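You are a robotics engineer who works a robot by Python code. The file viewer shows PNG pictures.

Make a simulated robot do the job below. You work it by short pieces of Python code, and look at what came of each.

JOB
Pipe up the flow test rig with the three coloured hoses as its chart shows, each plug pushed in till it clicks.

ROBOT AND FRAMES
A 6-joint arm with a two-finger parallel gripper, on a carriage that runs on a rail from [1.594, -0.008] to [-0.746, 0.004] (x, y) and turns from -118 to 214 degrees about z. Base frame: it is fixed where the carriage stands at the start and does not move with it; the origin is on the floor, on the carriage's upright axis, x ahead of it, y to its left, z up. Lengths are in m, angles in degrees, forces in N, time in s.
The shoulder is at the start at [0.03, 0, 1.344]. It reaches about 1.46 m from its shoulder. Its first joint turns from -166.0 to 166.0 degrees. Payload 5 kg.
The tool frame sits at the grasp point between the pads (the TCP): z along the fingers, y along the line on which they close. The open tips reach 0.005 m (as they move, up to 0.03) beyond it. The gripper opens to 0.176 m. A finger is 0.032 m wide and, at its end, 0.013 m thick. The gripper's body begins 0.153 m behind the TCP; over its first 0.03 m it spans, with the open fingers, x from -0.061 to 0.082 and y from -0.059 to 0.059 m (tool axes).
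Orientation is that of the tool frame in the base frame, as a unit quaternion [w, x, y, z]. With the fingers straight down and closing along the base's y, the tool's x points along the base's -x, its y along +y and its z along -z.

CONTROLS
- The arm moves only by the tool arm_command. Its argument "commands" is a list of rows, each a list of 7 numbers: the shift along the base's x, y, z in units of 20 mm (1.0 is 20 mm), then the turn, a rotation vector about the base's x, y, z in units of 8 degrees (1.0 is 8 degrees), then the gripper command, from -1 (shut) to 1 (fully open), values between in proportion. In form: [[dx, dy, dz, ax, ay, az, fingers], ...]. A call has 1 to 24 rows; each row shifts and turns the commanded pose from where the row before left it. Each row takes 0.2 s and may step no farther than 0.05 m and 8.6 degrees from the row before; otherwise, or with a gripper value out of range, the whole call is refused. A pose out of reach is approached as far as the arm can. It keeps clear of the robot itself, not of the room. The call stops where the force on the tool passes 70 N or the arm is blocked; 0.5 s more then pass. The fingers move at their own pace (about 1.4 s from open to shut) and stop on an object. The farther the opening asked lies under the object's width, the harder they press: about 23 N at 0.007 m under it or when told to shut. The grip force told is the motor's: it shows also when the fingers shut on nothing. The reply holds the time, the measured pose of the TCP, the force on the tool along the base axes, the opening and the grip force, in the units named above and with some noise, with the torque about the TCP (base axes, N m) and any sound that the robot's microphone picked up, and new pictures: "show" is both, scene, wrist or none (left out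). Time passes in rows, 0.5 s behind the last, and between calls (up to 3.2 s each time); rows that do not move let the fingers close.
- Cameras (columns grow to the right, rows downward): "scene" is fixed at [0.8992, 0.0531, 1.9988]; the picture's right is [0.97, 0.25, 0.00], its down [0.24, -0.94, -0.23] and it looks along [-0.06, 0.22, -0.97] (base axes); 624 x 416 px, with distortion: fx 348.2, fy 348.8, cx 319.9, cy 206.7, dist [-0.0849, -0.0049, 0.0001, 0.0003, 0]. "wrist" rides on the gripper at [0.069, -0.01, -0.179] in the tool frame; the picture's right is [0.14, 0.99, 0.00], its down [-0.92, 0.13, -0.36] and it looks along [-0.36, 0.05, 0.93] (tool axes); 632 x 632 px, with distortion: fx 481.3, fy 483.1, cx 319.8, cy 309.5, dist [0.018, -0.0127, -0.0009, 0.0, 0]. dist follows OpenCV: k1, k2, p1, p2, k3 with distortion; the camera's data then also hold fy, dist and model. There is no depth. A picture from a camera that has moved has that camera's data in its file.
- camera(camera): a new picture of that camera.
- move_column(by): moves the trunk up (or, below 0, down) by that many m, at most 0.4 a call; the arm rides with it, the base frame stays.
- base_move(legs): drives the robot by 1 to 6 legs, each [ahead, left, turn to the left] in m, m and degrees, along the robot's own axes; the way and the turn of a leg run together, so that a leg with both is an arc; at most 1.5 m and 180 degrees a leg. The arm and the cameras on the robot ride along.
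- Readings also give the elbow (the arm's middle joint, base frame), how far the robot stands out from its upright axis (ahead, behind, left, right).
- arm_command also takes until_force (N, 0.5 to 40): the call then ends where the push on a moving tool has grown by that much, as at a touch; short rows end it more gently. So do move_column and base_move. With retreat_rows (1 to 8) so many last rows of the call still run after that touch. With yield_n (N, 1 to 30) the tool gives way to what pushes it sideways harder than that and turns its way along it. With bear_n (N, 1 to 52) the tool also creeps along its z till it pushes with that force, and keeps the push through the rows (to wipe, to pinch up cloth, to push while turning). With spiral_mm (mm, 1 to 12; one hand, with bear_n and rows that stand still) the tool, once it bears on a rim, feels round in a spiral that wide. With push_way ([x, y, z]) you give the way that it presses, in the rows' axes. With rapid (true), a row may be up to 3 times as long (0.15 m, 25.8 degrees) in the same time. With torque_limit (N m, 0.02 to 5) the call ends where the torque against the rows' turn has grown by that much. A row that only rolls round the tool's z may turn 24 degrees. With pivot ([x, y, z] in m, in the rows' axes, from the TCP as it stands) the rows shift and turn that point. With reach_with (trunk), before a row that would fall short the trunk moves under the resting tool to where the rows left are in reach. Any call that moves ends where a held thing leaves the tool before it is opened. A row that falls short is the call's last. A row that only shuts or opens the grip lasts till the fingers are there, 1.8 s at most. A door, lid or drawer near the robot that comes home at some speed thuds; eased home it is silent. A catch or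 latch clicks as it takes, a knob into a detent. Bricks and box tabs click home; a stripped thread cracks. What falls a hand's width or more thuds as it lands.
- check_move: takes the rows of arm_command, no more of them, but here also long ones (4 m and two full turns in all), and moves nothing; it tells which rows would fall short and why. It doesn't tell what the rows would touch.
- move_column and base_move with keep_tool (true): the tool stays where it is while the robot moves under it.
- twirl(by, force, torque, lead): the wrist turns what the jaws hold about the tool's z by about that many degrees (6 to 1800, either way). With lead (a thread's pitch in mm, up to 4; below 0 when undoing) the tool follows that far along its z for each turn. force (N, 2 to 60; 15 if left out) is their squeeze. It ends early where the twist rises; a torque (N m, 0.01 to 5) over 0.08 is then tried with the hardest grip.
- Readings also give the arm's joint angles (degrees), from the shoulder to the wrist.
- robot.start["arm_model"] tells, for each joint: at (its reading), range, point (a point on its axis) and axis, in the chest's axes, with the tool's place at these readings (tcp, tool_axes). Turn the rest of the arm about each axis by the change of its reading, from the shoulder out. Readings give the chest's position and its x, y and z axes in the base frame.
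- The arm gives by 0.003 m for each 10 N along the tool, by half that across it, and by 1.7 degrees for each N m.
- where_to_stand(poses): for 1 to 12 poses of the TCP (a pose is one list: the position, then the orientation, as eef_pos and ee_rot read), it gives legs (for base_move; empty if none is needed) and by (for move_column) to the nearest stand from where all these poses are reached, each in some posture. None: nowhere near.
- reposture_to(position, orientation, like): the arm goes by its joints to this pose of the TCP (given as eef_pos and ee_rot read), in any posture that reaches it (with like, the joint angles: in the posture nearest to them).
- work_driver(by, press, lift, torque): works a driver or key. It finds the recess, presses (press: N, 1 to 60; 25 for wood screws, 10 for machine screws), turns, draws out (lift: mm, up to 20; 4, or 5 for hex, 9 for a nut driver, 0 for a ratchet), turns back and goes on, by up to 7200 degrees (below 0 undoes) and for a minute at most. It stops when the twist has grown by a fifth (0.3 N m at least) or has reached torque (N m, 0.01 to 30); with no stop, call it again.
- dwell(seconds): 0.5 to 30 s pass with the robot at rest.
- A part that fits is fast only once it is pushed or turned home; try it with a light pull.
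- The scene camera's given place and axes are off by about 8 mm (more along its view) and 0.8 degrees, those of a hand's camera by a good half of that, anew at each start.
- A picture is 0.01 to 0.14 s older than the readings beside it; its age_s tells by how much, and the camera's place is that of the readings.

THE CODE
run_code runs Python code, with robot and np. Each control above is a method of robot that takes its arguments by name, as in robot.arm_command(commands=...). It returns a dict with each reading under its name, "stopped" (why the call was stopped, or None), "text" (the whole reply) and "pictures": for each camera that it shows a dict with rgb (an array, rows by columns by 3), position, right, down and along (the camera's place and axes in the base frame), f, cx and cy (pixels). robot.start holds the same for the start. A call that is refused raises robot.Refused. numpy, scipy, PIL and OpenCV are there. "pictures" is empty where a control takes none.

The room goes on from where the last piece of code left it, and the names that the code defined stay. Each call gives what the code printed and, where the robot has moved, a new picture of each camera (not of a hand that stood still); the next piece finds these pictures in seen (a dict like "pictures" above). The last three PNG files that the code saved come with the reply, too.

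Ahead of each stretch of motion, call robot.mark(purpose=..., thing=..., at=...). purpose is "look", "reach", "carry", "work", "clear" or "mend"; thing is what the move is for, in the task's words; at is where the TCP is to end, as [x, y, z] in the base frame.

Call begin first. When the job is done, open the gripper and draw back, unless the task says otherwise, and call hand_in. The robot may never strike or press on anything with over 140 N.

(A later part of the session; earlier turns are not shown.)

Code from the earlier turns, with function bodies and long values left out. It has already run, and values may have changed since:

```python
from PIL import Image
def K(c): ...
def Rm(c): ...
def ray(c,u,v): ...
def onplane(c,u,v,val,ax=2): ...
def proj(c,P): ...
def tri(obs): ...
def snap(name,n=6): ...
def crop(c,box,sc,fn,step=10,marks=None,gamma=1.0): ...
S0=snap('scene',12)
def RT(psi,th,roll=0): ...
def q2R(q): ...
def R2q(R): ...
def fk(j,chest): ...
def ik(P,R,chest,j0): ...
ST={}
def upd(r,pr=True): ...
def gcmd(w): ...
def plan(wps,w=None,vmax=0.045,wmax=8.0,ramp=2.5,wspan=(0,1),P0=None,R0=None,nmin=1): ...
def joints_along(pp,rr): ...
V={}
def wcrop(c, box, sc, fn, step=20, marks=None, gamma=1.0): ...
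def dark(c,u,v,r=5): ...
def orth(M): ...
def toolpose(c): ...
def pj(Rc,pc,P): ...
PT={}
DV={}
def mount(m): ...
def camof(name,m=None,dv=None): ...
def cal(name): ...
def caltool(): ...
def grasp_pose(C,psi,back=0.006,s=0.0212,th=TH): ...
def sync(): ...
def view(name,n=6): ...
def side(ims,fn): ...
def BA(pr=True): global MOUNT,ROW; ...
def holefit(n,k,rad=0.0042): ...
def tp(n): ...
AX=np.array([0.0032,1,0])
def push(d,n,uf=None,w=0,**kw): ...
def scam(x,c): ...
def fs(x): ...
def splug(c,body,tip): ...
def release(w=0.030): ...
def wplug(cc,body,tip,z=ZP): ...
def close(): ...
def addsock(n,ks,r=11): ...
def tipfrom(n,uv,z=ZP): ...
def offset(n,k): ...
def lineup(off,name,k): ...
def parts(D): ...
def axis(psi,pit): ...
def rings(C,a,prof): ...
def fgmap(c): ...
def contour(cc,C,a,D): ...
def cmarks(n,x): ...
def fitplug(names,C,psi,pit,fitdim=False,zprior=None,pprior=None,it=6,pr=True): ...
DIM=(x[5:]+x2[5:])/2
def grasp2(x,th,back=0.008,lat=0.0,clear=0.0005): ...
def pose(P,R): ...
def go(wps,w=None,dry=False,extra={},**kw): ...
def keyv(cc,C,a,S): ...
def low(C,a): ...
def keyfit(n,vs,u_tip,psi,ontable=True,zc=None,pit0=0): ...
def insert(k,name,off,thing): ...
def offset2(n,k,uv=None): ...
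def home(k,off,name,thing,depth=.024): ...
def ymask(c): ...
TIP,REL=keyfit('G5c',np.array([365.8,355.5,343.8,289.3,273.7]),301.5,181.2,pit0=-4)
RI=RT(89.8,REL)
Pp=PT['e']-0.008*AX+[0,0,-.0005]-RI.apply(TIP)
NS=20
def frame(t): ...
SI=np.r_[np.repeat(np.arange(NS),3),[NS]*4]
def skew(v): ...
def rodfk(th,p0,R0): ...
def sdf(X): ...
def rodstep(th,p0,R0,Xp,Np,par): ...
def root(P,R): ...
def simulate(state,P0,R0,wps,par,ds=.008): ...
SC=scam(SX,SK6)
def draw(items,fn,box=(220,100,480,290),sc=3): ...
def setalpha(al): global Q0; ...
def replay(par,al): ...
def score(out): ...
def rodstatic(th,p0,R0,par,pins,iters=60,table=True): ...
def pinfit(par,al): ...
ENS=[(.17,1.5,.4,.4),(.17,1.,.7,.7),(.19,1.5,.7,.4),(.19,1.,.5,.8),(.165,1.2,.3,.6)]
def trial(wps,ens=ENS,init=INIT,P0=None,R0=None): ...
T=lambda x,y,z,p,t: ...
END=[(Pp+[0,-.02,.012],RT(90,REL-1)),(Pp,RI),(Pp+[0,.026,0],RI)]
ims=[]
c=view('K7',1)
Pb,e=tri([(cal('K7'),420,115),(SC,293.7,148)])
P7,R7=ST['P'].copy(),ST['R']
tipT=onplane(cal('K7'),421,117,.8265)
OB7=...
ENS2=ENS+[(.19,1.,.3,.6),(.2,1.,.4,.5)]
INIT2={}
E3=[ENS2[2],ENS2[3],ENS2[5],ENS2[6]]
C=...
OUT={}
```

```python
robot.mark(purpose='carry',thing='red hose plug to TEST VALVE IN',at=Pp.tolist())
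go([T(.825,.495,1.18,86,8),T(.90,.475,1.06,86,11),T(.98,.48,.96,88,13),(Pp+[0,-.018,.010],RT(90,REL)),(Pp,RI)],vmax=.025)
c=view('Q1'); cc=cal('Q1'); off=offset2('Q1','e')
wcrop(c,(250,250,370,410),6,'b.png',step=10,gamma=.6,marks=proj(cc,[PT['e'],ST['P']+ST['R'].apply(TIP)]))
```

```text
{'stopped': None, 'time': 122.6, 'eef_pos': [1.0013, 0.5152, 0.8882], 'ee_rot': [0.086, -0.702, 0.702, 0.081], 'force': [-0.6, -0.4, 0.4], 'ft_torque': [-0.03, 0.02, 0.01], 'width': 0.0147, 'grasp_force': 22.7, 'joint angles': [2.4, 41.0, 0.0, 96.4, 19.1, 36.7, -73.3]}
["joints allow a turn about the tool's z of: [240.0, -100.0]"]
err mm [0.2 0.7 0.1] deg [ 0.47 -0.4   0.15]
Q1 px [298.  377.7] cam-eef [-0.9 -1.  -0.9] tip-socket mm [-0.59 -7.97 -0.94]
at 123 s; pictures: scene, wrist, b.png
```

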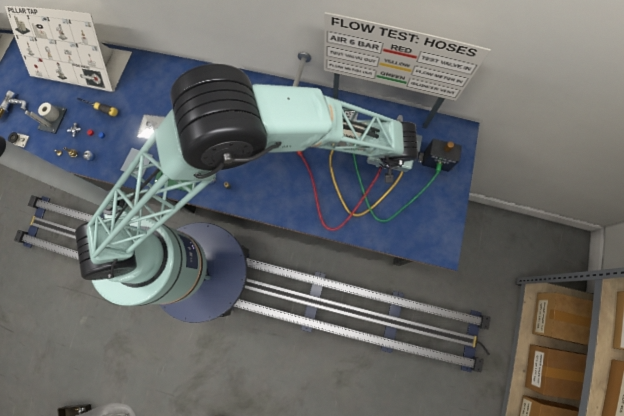

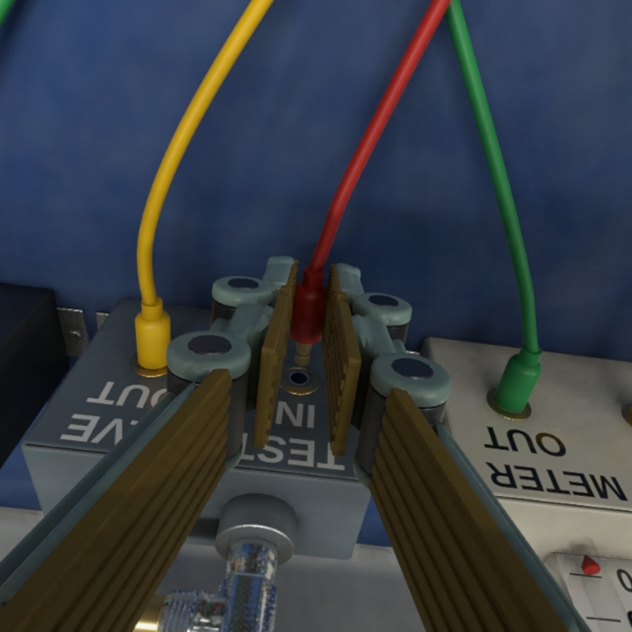

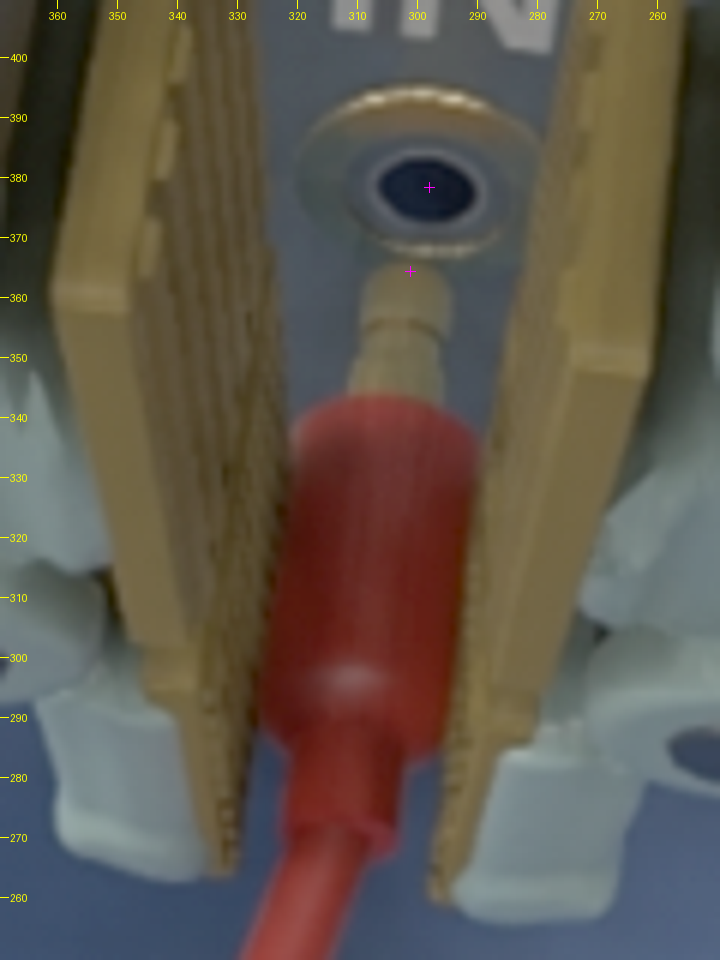

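```python
r=home('e',off,'Q2','red plug into TEST VALVE IN',depth=.024)
if 'snap' in r['text']:
    fy=-r['force'][1]
    r=push(-AX*(fy+6)/2500,4,uf=fy+7)
    c=view('Q3',3); print('depth',(ST['P']+ST['R'].apply(TIP)-PT['e'])*1e3)
    wcrop(c,(250,250,360,400),6,'c.png',step=10,gamma=.6)
S2=snap('scene',6); crop(S2,(260,120,420,250),7,'a.png',gamma=.8)
```

```text
{'stopped': None, 'time': 125.5, 'eef_pos': [1.0013, 0.5395, 0.8898], 'ee_rot': [0.079, -0.702, 0.704, 0.075], 'force': [0.3, -24.7, 5.8], 'ft_torque': [-0.56, 0.01, 0.0], 'width': 0.0147, 'grasp_force': 22.4, 'joint angles': [0.7, 42.0, 0.0, 93.6, 16.4, 38.6, -69.1]}
["joints allow a turn about the tool's z of: [240.0, -100.0]", 'heard: snap']
depth [-0.25106603 16.23799818 -0.25235782]
{'stopped': None, 'time': 126.8, 'eef_pos': [1.0012, 0.5392, 0.8895], 'ee_rot': [-0.091, 0.702, -0.702, -0.084], 'force': [-0.2, 12.8, 4.3], 'ft_torque': [0.27, 0.04, -0.08], 'width': 0.0147, 'grasp_force': 23.0, 'joint angles': [1.4, 41.6, 0.0, 94.7, 19.4, 37.1, -72.3]}
["joints allow a turn about the tool's z of: [240.0, -100.0]"]
depth [ 0.4756992  17.04305743 -0.19394903]
at 127 s; pictures: scene, wrist, b.png, c.png, a.png
```

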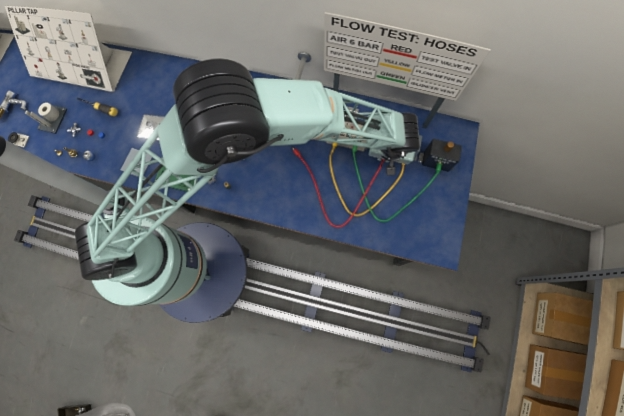

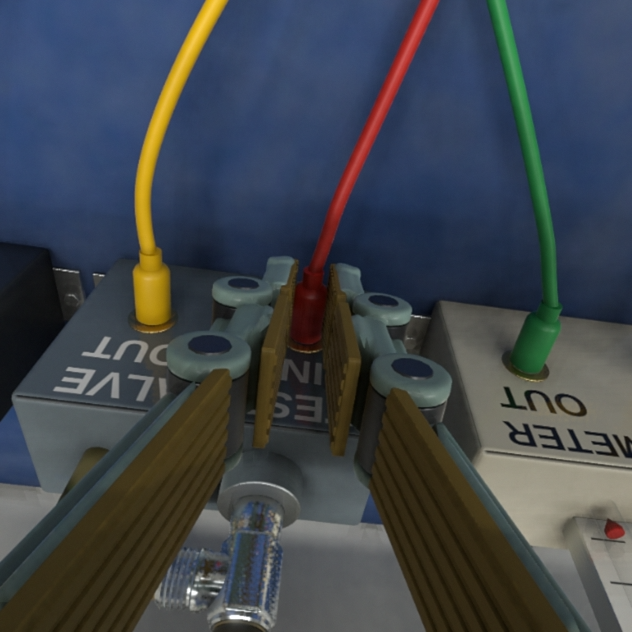

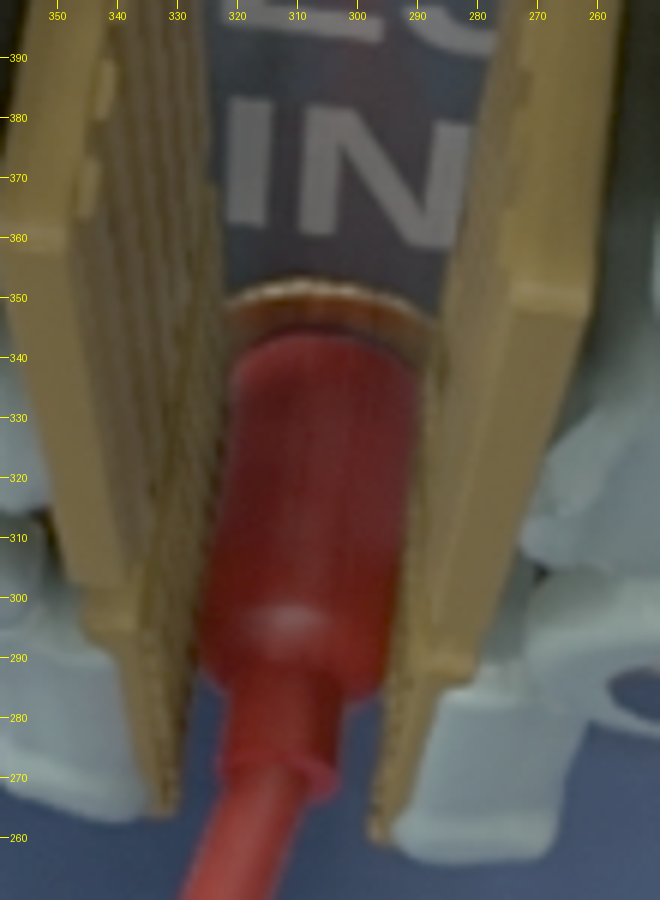

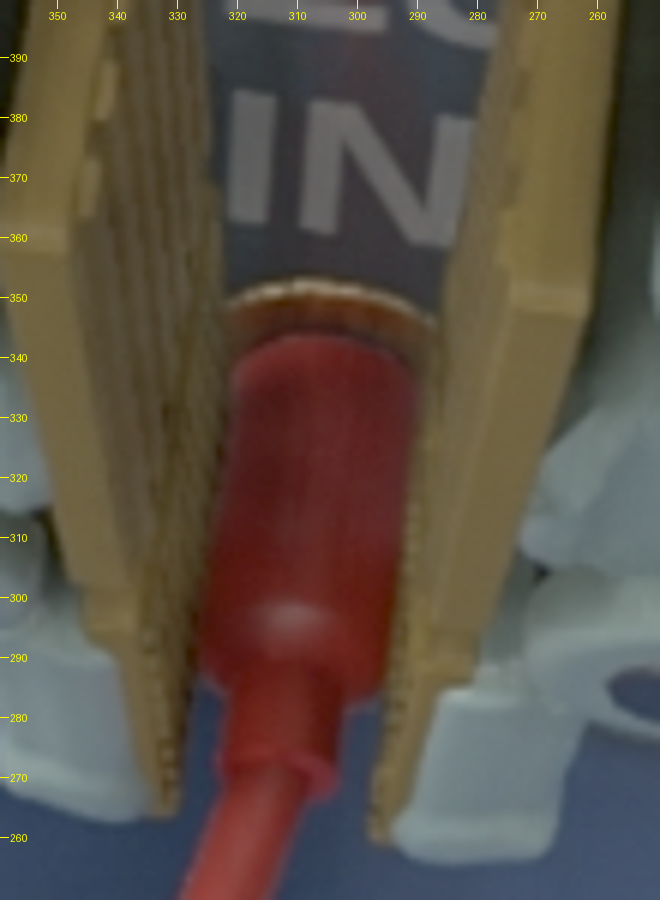

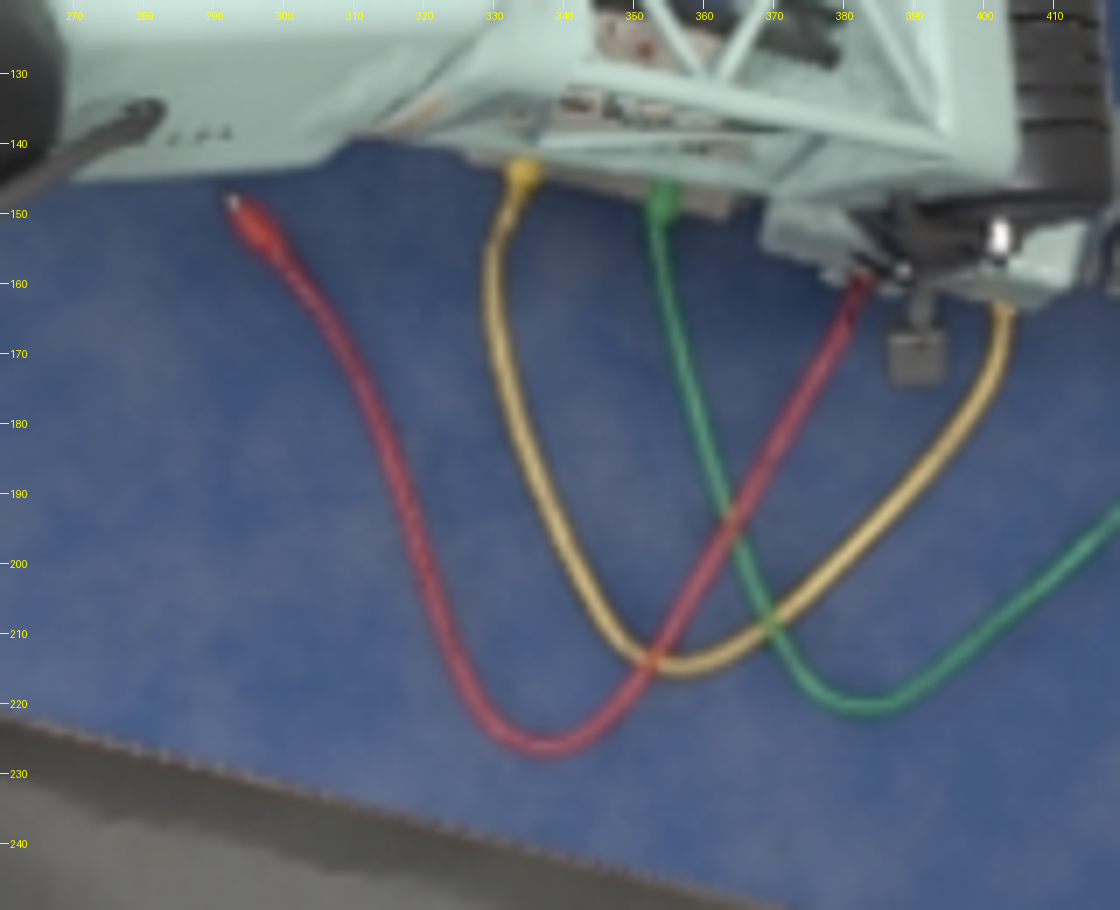

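```python
B,psi=splug(S2,(296.3,152.7),(292.6,148.2))
xr=np.r_[B[:2],.831,psi,-6,DIM]
robot.mark(purpose='clear',thing='red plug in TEST VALVE IN',at=(ST['P']+[0,-.012,.04]).tolist())
release(0.028)
G,RG=grasp2(xr,6); print(G)
P0=ST['P'].copy()
wp=[(P0+[0,-.012,.040],RI),(np.array([0.86,0.485,0.95]),RT(115,9)),(G+[0.03,-0.004,0.062],RT(psi-5,7)),(G+[0.002,-0.002,0.032],RG)]
robot.mark(purpose='reach',thing='red hose, second plug',at=G.tolist())
go(wp,vmax=.035)
c=view('P7'); cc=cal('P7')
wcrop(c,(230,200,400,380),6,'a.png',step=10,gamma=.7,marks=cmarks('P7',xr))
```

```text
[0.7008 0.4971 0.83  ] 142.0
{'stopped': None, 'time': 128.1, 'eef_pos': [1.001, 0.5396, 0.8898], 'ee_rot': [0.089, -0.701, 0.703, 0.082], 'force': [0.5, -0.2, 0.3], 'ft_torque': [0.02, 0.01, -0.01], 'width': 0.0279, 'grasp_force': 0.1, 'joint angles': [1.3, 41.6, 0.0, 94.6, 19.0, 37.4, -71.8]}
['mean force: [0.07, -0.22, 0.17]', "joints allow a turn about the tool's z of: [240.0, -100.0]"]
[0.70866894 0.49098119 0.8509355 ]
{'stopped': None, 'time': 131.4, 'eef_pos': [0.714, 0.4863, 0.8781], 'ee_rot': [-0.016, 0.944, -0.325, -0.048], 'force': [1.2, 0.1, 0.5], 'ft_torque': [0.01, 0.0, -0.01], 'width': 0.0277, 'grasp_force': 0.1, 'joint angles': [-12.2, 30.2, 0.0, 121.8, 11.7, 29.1, -106.4]}
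["joints allow a turn about the tool's z of: [280.0, -60.0]"]
err mm [ 3.3 -2.7 -4.8] deg [-0.17 -0.12 -0.02]
at 131 s; pictures: scene, wrist, a.png
```

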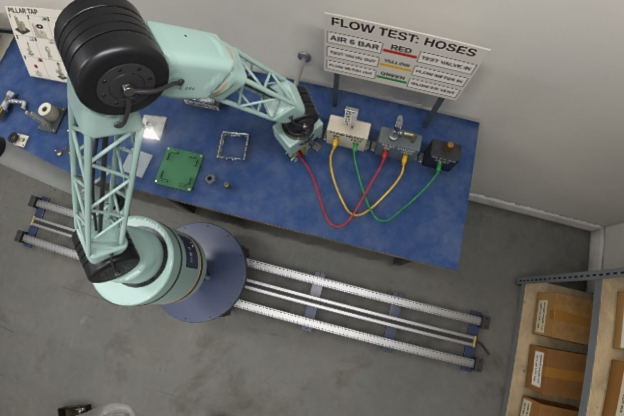

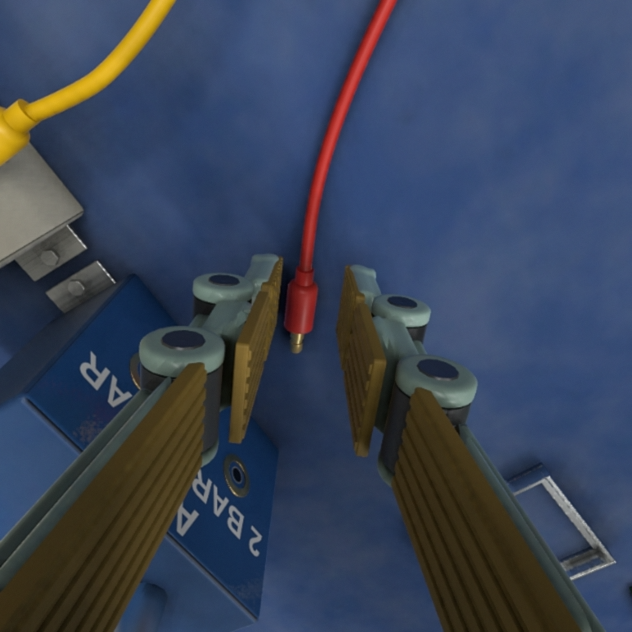

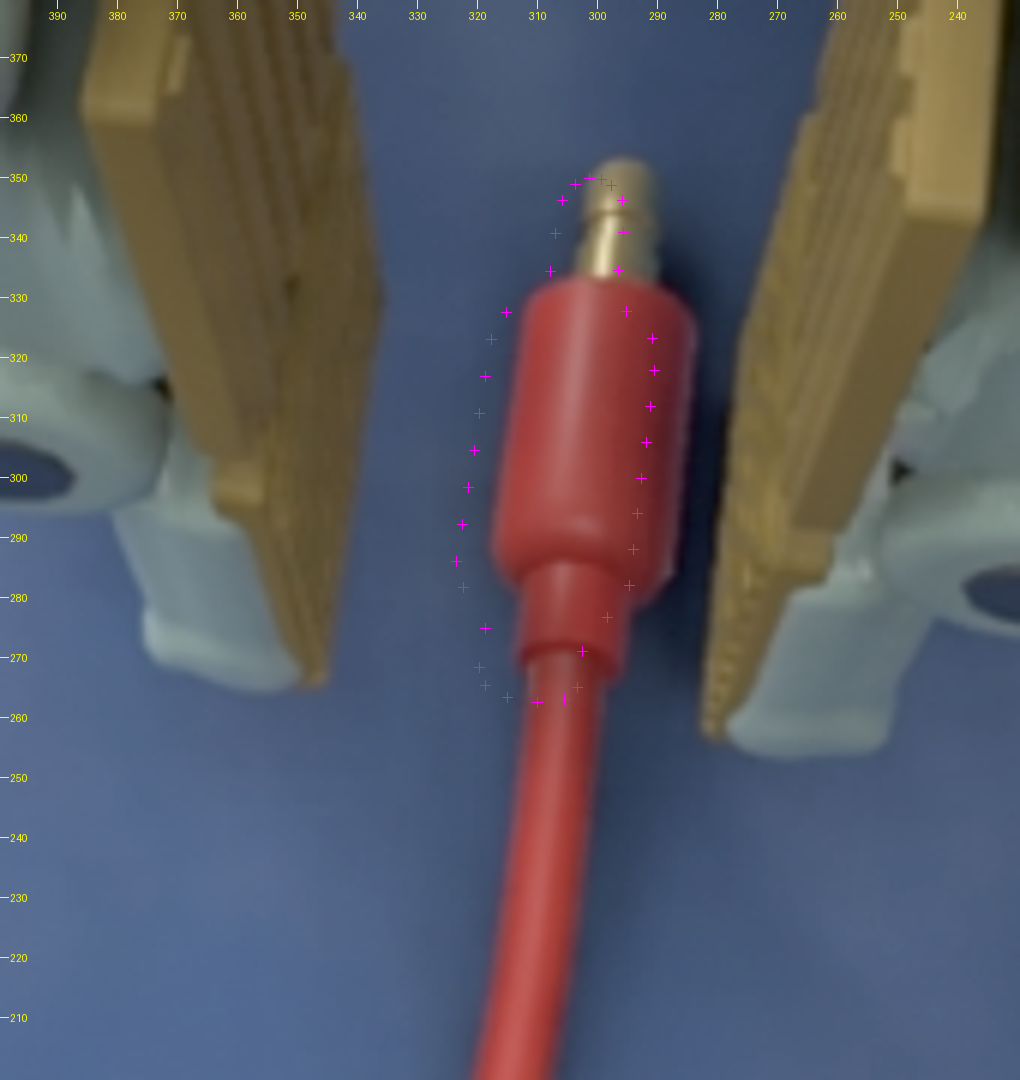

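```python
C0=onplane(cal('P7'),300.5,306,.8315)
x=fitplug(['P7'],C0,psi+2,-8,zprior=lambda p:.830-.0105*np.sin(np.radians(p)))
keyfit('P7',np.array([353.3,344.3,333.8,286,271]),295.7,x[3],pit0=-8)
th=float(np.clip(11+x[4],0,10)); G,RG=grasp2(x,th,back=0.0078); print(th,G,ST['P'])
r=go([(G+[0,0,.012],RG),(G,RG)],vmax=.01,ramp=1,extra=dict(until_force=4))
c=view('G6',3); print((ST['P']-G)*1e3)
wcrop(c,(240,230,400,400),5,'b.png',step=10,gamma=.7)
if ST['P'][2]<0.8535:
    r=close(); c=view('G6c',6); wcrop(c,(250,230,370,390),7,'a.png',step=10,gamma=.7)
```

```text
['P7'] C [0.7008 0.5007 0.8311] psi 142.7 pit -6.2 rms 0.29 n 134 
P7 C [0.7003 0.5009 0.8315] pit -7.4 [ 0.2 -0.1 -0.1 -0.7  0.7  0.   0. ] tip [-44.4  -3.1  55.8] rel pitch 13.1
4.811736038347468 [0.70828512 0.49499909 0.85091722] [0.71394135 0.48613043 0.8787305 ]
{'stopped': None, 'time': 133.1, 'eef_pos': [0.706, 0.4955, 0.8533], 'ee_rot': [-0.014, 0.946, -0.32, -0.042], 'force': [0.6, 0.6, -1.0], 'ft_torque': [-0.06, 0.02, -0.03], 'width': 0.0281, 'grasp_force': 0.1, 'joint angles': [-13.5, 32.4, 0.0, 122.4, 11.4, 26.2, -105.5]}
["joints allow a turn about the tool's z of: [270.0, -60.0]"]
err mm [-2.3  0.5  2.4] deg [ 0.14  0.22 -0.1 ]
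[-2.0399676  -1.73940021  1.19931683]
{'stopped': None, 'time': 134.1, 'eef_pos': [0.7056, 0.4934, 0.8538], 'ee_rot': [-0.014, 0.947, -0.319, -0.043], 'force': [0.0, -0.2, 0.2], 'ft_torque': [0.02, -0.01, 0.01], 'width': 0.0147, 'grasp_force': 23.0, 'joint angles': [-13.5, 32.3, 0.0, 122.4, 11.4, 26.3, -105.5]}
["joints allow a turn about the tool's z of: [270.0, -60.0]"]
at 134 s; pictures: scene, wrist, b.png, a.png
```

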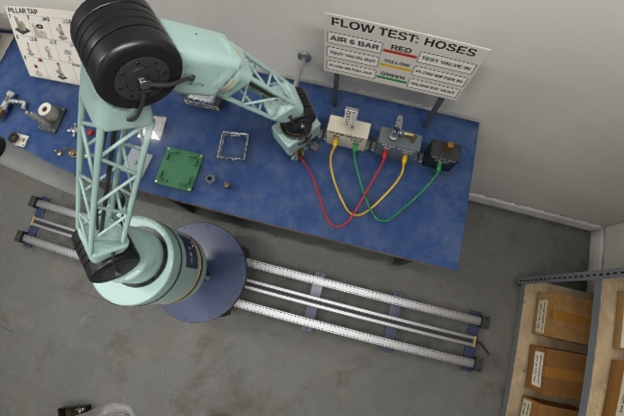

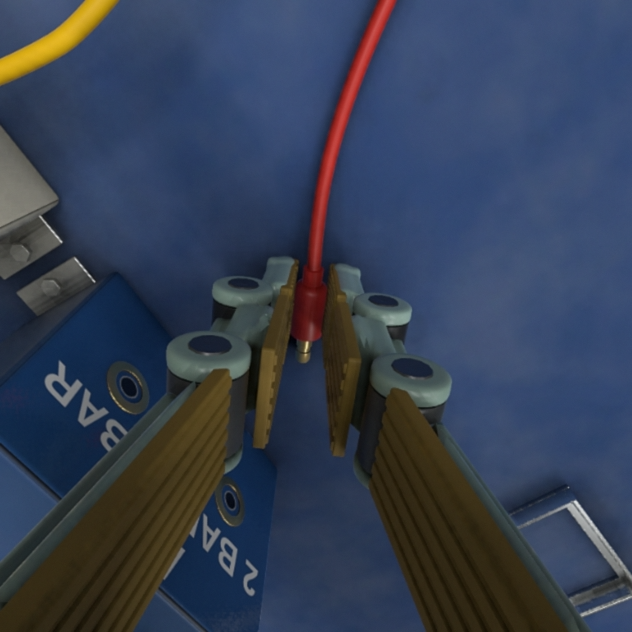

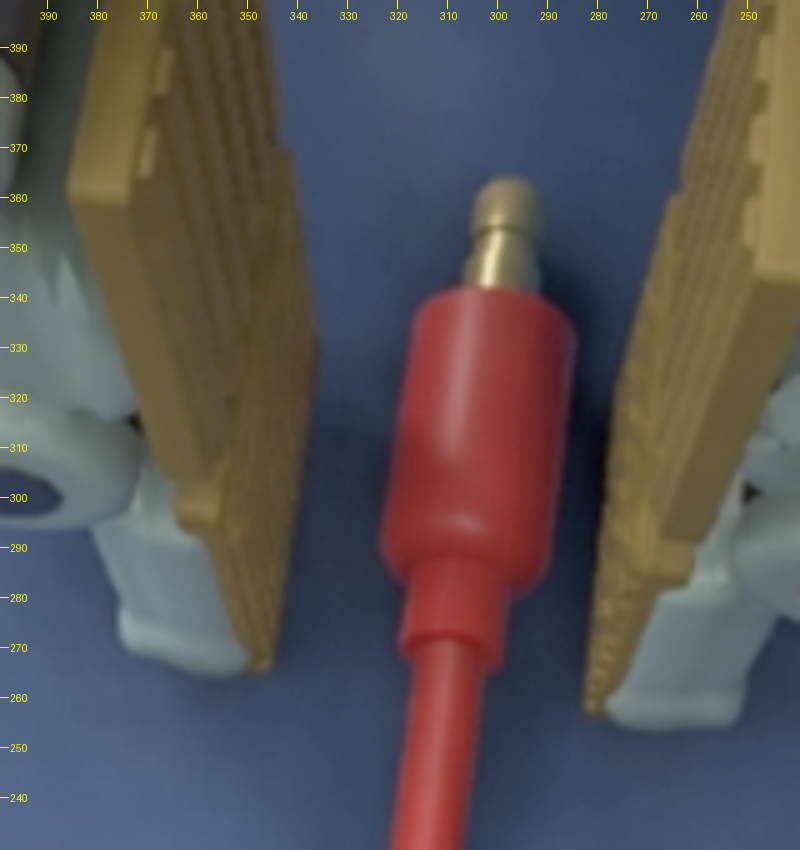

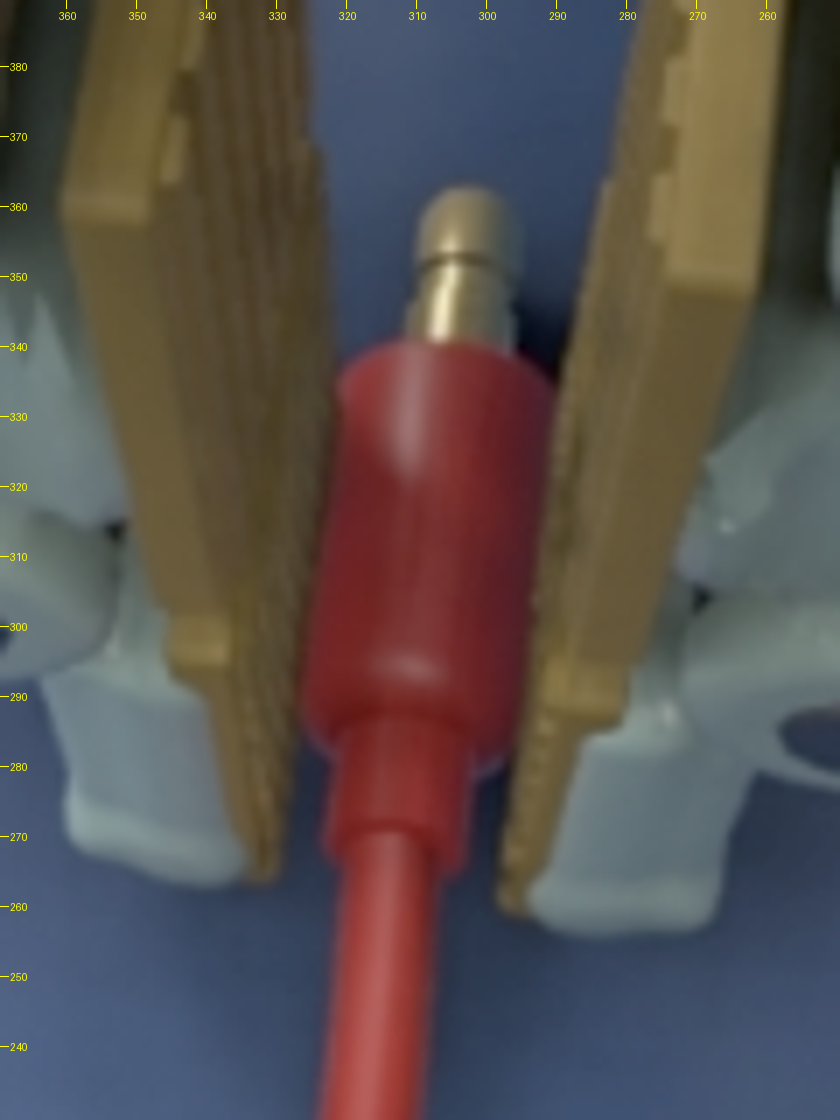

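```python
DV['G6c']=np.r_[(np.array(ST['r']['eef_pos'])-toolpose(V['G6c'])[0])/2,0,0,0]; print(DV['G6c'])
TIP,REL=keyfit('G6c',np.array([362.8,352.5,340.6,287,271]),302.3,142.7,pit0=-7)
RI=RT(89.8,REL)
Pp=PT['b']-0.008*AX+[0,0,-.0005]-RI.apply(TIP)
robot.mark(purpose='carry',thing='red hose plug to AIR 6 BAR',at=Pp.tolist())
P0=ST['P'].copy()
go([(P0+[.004,.001,.024],RT(128,7)),(Pp+[0,-.012,0],RT(94,REL)),(Pp,RI)],vmax=.015,wmax=7.5)
c=view('U1'); cc=cal('U1'); off=offset2('U1','b')
wcrop(c,(250,250,370,410),6,'b.png',step=10,gamma=.6,marks=proj(cc,[PT['b'],ST['P']+ST['R'].apply(TIP)]))
```

```text
[0.00036249 0.00027299 0.00029879 0.         0.         0.        ]
G6c C [0.6986 0.4978 0.8316] pit -8.1 [-0.2 -0.   0.4 -0.4  0.2 -0.  -0. ] tip [-35.6   0.3  29.3] rel pitch 13.1
{'stopped': None, 'time': 136.6, 'eef_pos': [0.7224, 0.5175, 0.8911], 'ee_rot': [0.082, -0.702, 0.703, 0.079], 'force': [-0.1, -0.3, -0.1], 'ft_torque': [0.05, -0.08, 0.02], 'width': 0.0147, 'grasp_force': 22.6, 'joint angles': [-11.9, 28.3, 0.0, 125.5, 28.6, 18.7, -70.7]}
["joints allow a turn about the tool's z of: [240.0, -100.0]"]
err mm [0.4 2.1 0.5] deg [-0.05 -0.23  0.09]
U1 px [301.5 373.5] cam-eef [-0.6 -1.  -0.3] tip-socket mm [ 0.65 -7.07 -0.81]
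at 137 s; pictures: scene, wrist, b.png
```

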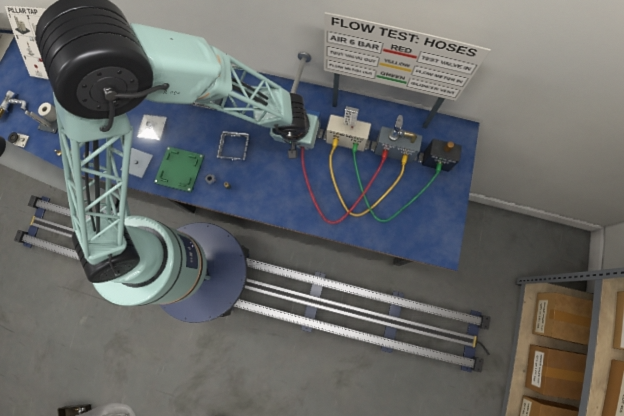

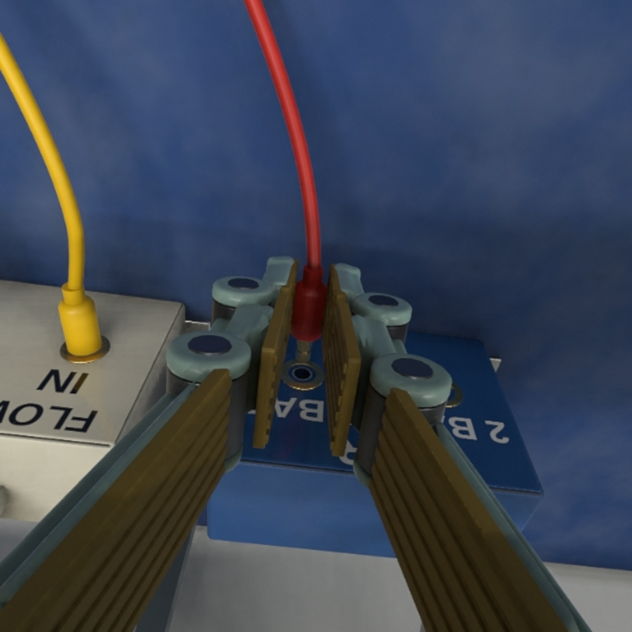

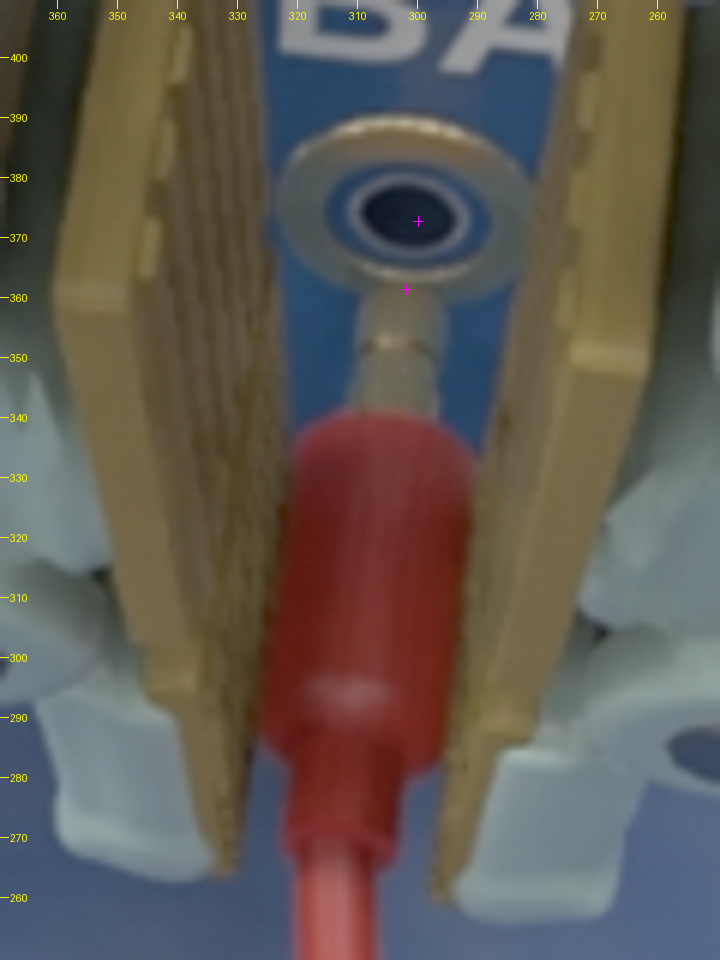

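```python
r=home('b',off,'U2','red plug into AIR 6 BAR',depth=.0235)
if 'snap' in r['text']:
    fy=-r['force'][1]
    r=push(-AX*(fy+6)/2900,4,uf=fy+7)
    c=view('U3',3); print('depth',(ST['P']+ST['R'].apply(TIP)-PT['b'])*1e3)
    wcrop(c,(250,250,360,400),6,'c.png',step=10,gamma=.6)
```

```text
{'stopped': None, 'time': 139.6, 'eef_pos': [0.7214, 0.5412, 0.8929], 'ee_rot': [0.075, -0.702, 0.705, 0.075], 'force': [2.6, -20.0, 6.5], 'ft_torque': [-0.41, -0.13, -0.12], 'width': 0.0147, 'grasp_force': 22.5, 'joint angles': [-13.8, 29.2, 0.0, 122.7, 23.6, 20.7, -63.7]}
["joints allow a turn about the tool's z of: [240.0, -100.0]", 'heard: snap']
depth [-0.81509204 16.39800793  0.0356897 ]
{'stopped': None, 'time': 140.6, 'eef_pos': [0.7213, 0.5409, 0.8925], 'ee_rot': [0.081, -0.702, 0.703, 0.079], 'force': [3.2, 6.7, 1.3], 'ft_torque': [0.19, 0.04, -0.09], 'width': 0.0147, 'grasp_force': 22.8, 'joint angles': [-13.4, 29.0, 0.0, 123.3, 26.1, 19.9, -66.4]}
["joints allow a turn about the tool's z of: [240.0, -100.0]"]
depth [-0.8705988  17.44654763 -0.44705961]
at 141 s; pictures: scene, wrist, b.png, c.png
```

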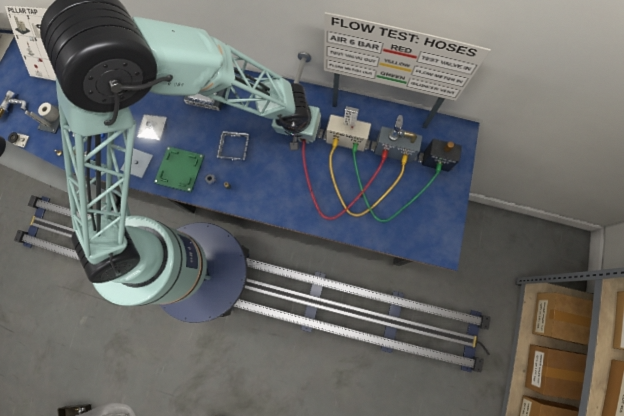

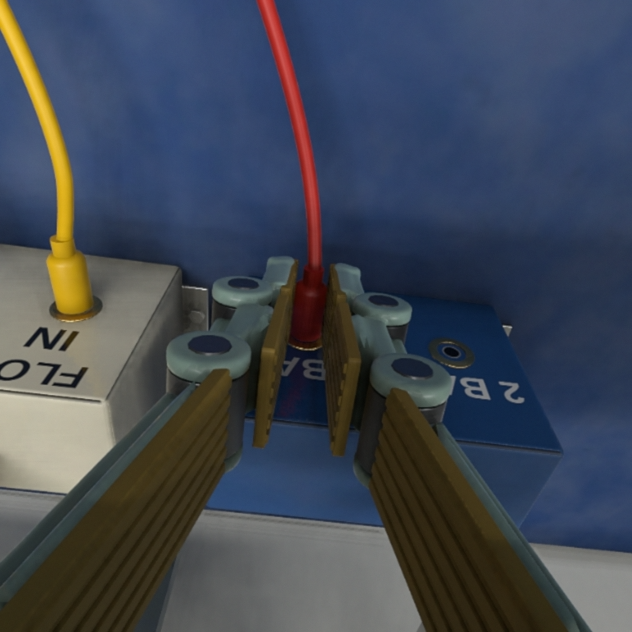

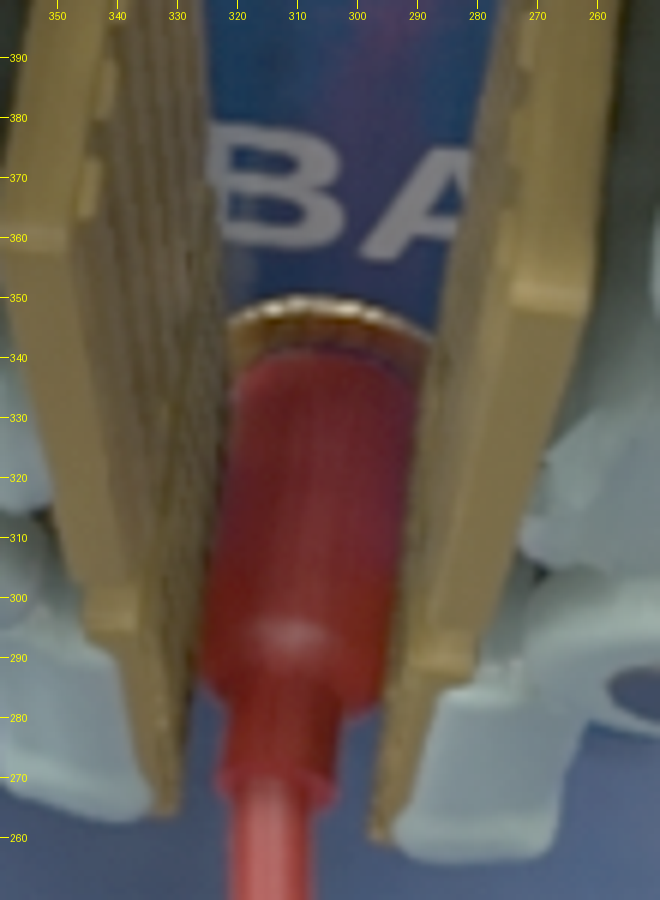

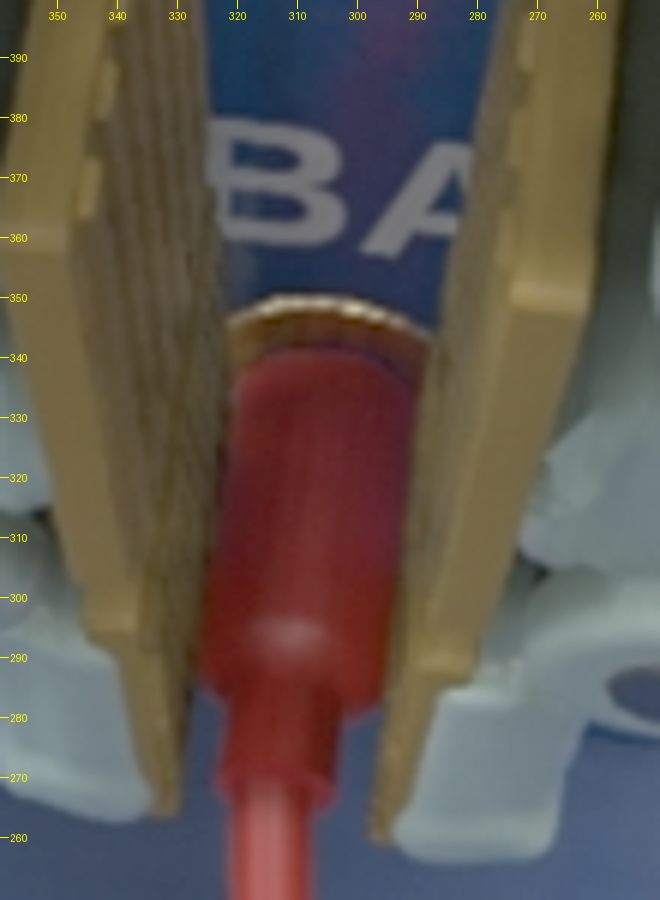

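```python
robot.mark(purpose='clear',thing='red plug in AIR 6 BAR',at=[0.90,0.26,1.12])
release(0.030)
P0=ST['P'].copy()
go([(P0+[0,-.012,.042],RI),(np.array([0.79,0.42,1.03]),RT(90,20)),(np.array([0.90,0.26,1.12]),RT(90,30))],w=0.176,wspan=(.3,.95),vmax=.04)
c=view('END',6); wcrop(c,(0,0,632,632),2,'a.png',step=100)
SE=snap('scene',6)
side([Image.fromarray(S0['rgb']).crop((0,0,260,220)).resize((780,660),Image.LANCZOS),Image.fromarray(SE['rgb']).crop((0,0,260,220)).resize((780,660),Image.LANCZOS)],'b.png')
wcrop(c,(40,250,600,400),3,'c.png',step=100,gamma=.75)
```

```text
{'stopped': None, 'time': 142.6, 'eef_pos': [0.7218, 0.5397, 0.8924], 'ee_rot': [0.079, -0.702, 0.703, 0.077], 'force': [-1.0, -0.5, -0.5], 'ft_torque': [-0.02, 0.02, 0.01], 'width': 0.0299, 'grasp_force': 0.1, 'joint angles': [-13.5, 29.0, 0.0, 123.2, 25.4, 20.2, -65.9]}
['mean force: [-0.35, 0.61, 0.77]', "joints allow a turn about the tool's z of: [240.0, -100.0]"]
{'stopped': None, 'time': 145.8, 'eef_pos': [0.9, 0.2584, 1.1199], 'ee_rot': [0.183, -0.681, 0.684, 0.185], 'force': [-0.6, -0.3, -0.1], 'ft_torque': [0.01, 0.01, 0.01], 'width': 0.176, 'grasp_force': 0.1, 'joint angles': [26.6, 15.3, 0.0, 115.4, 39.0, 52.3, -107.7]}
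["joints allow a turn about the tool's z of: [280.0, -60.0]"]
err mm [ 0.  -1.6 -0.1] deg [ 0.18  0.22 -0.19]
at 146 s; pictures: scene, wrist, a.png, b.png, c.png
```

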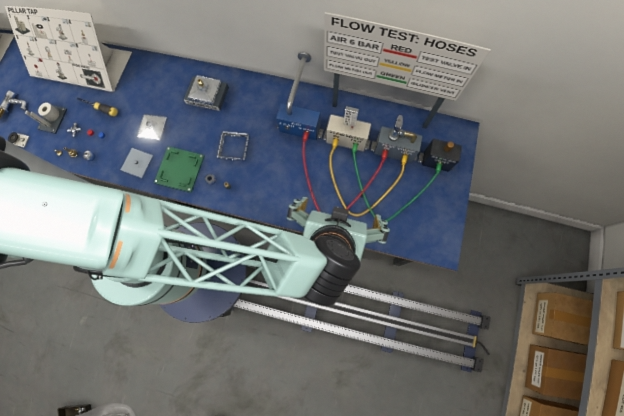

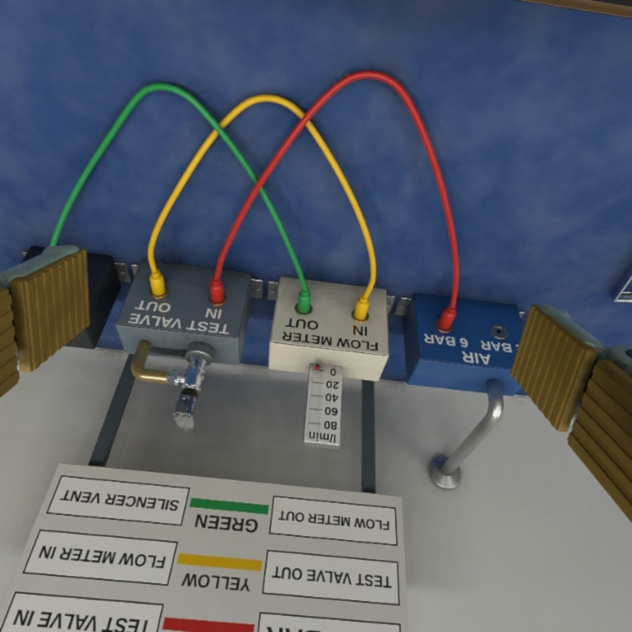

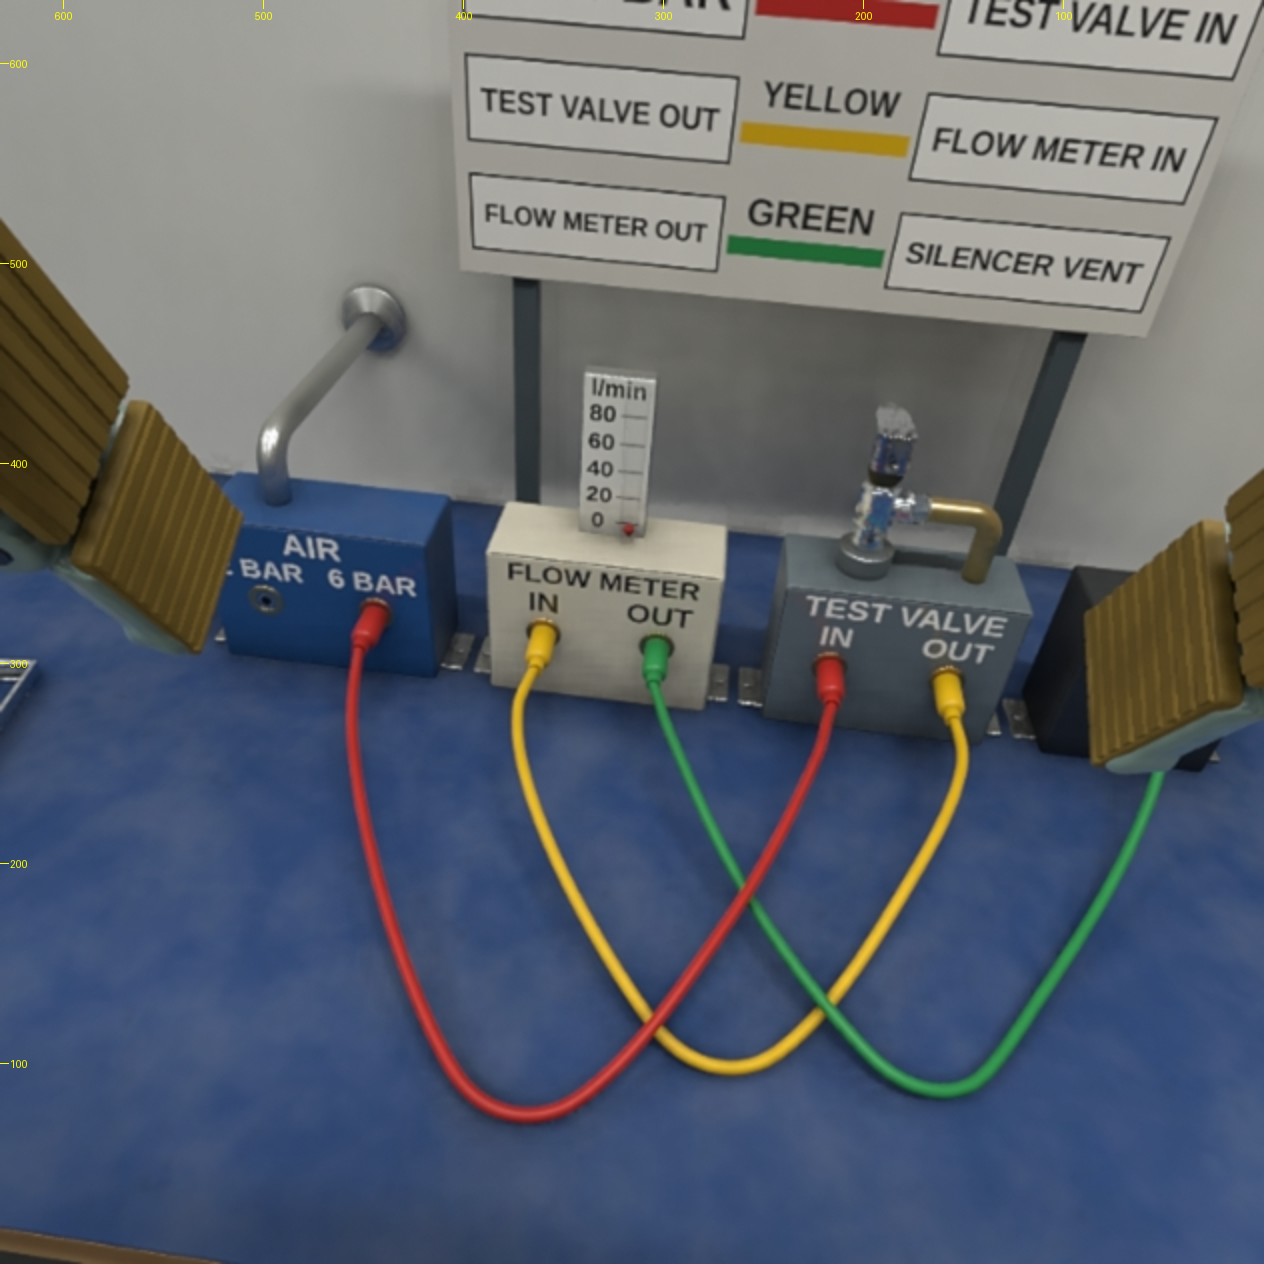

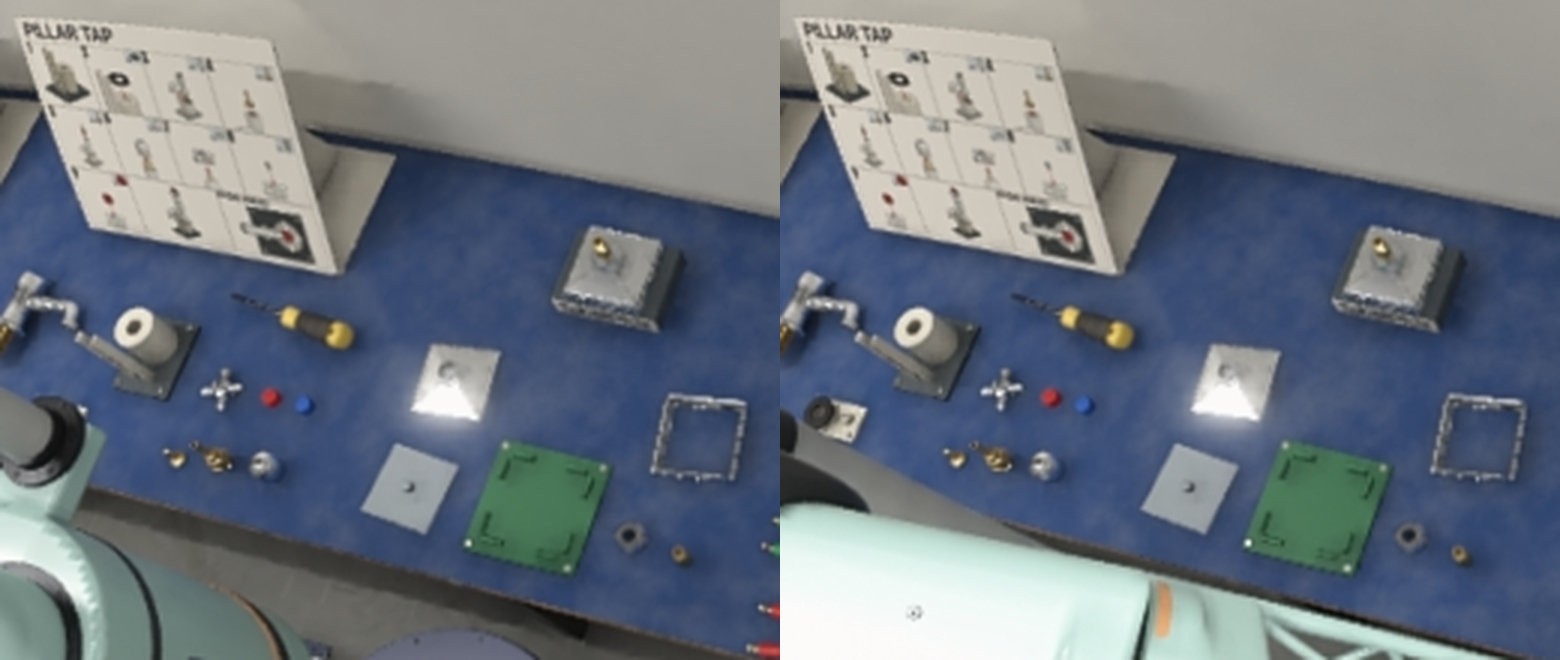

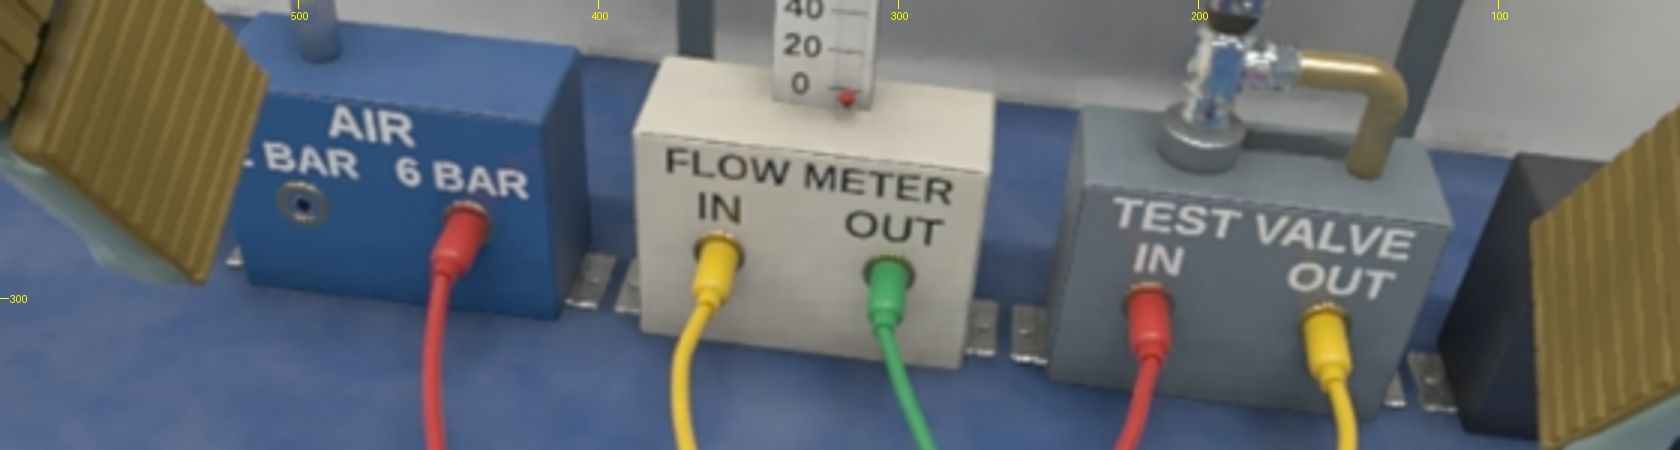

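Request:
hand_in()

```text
Handed in.
```

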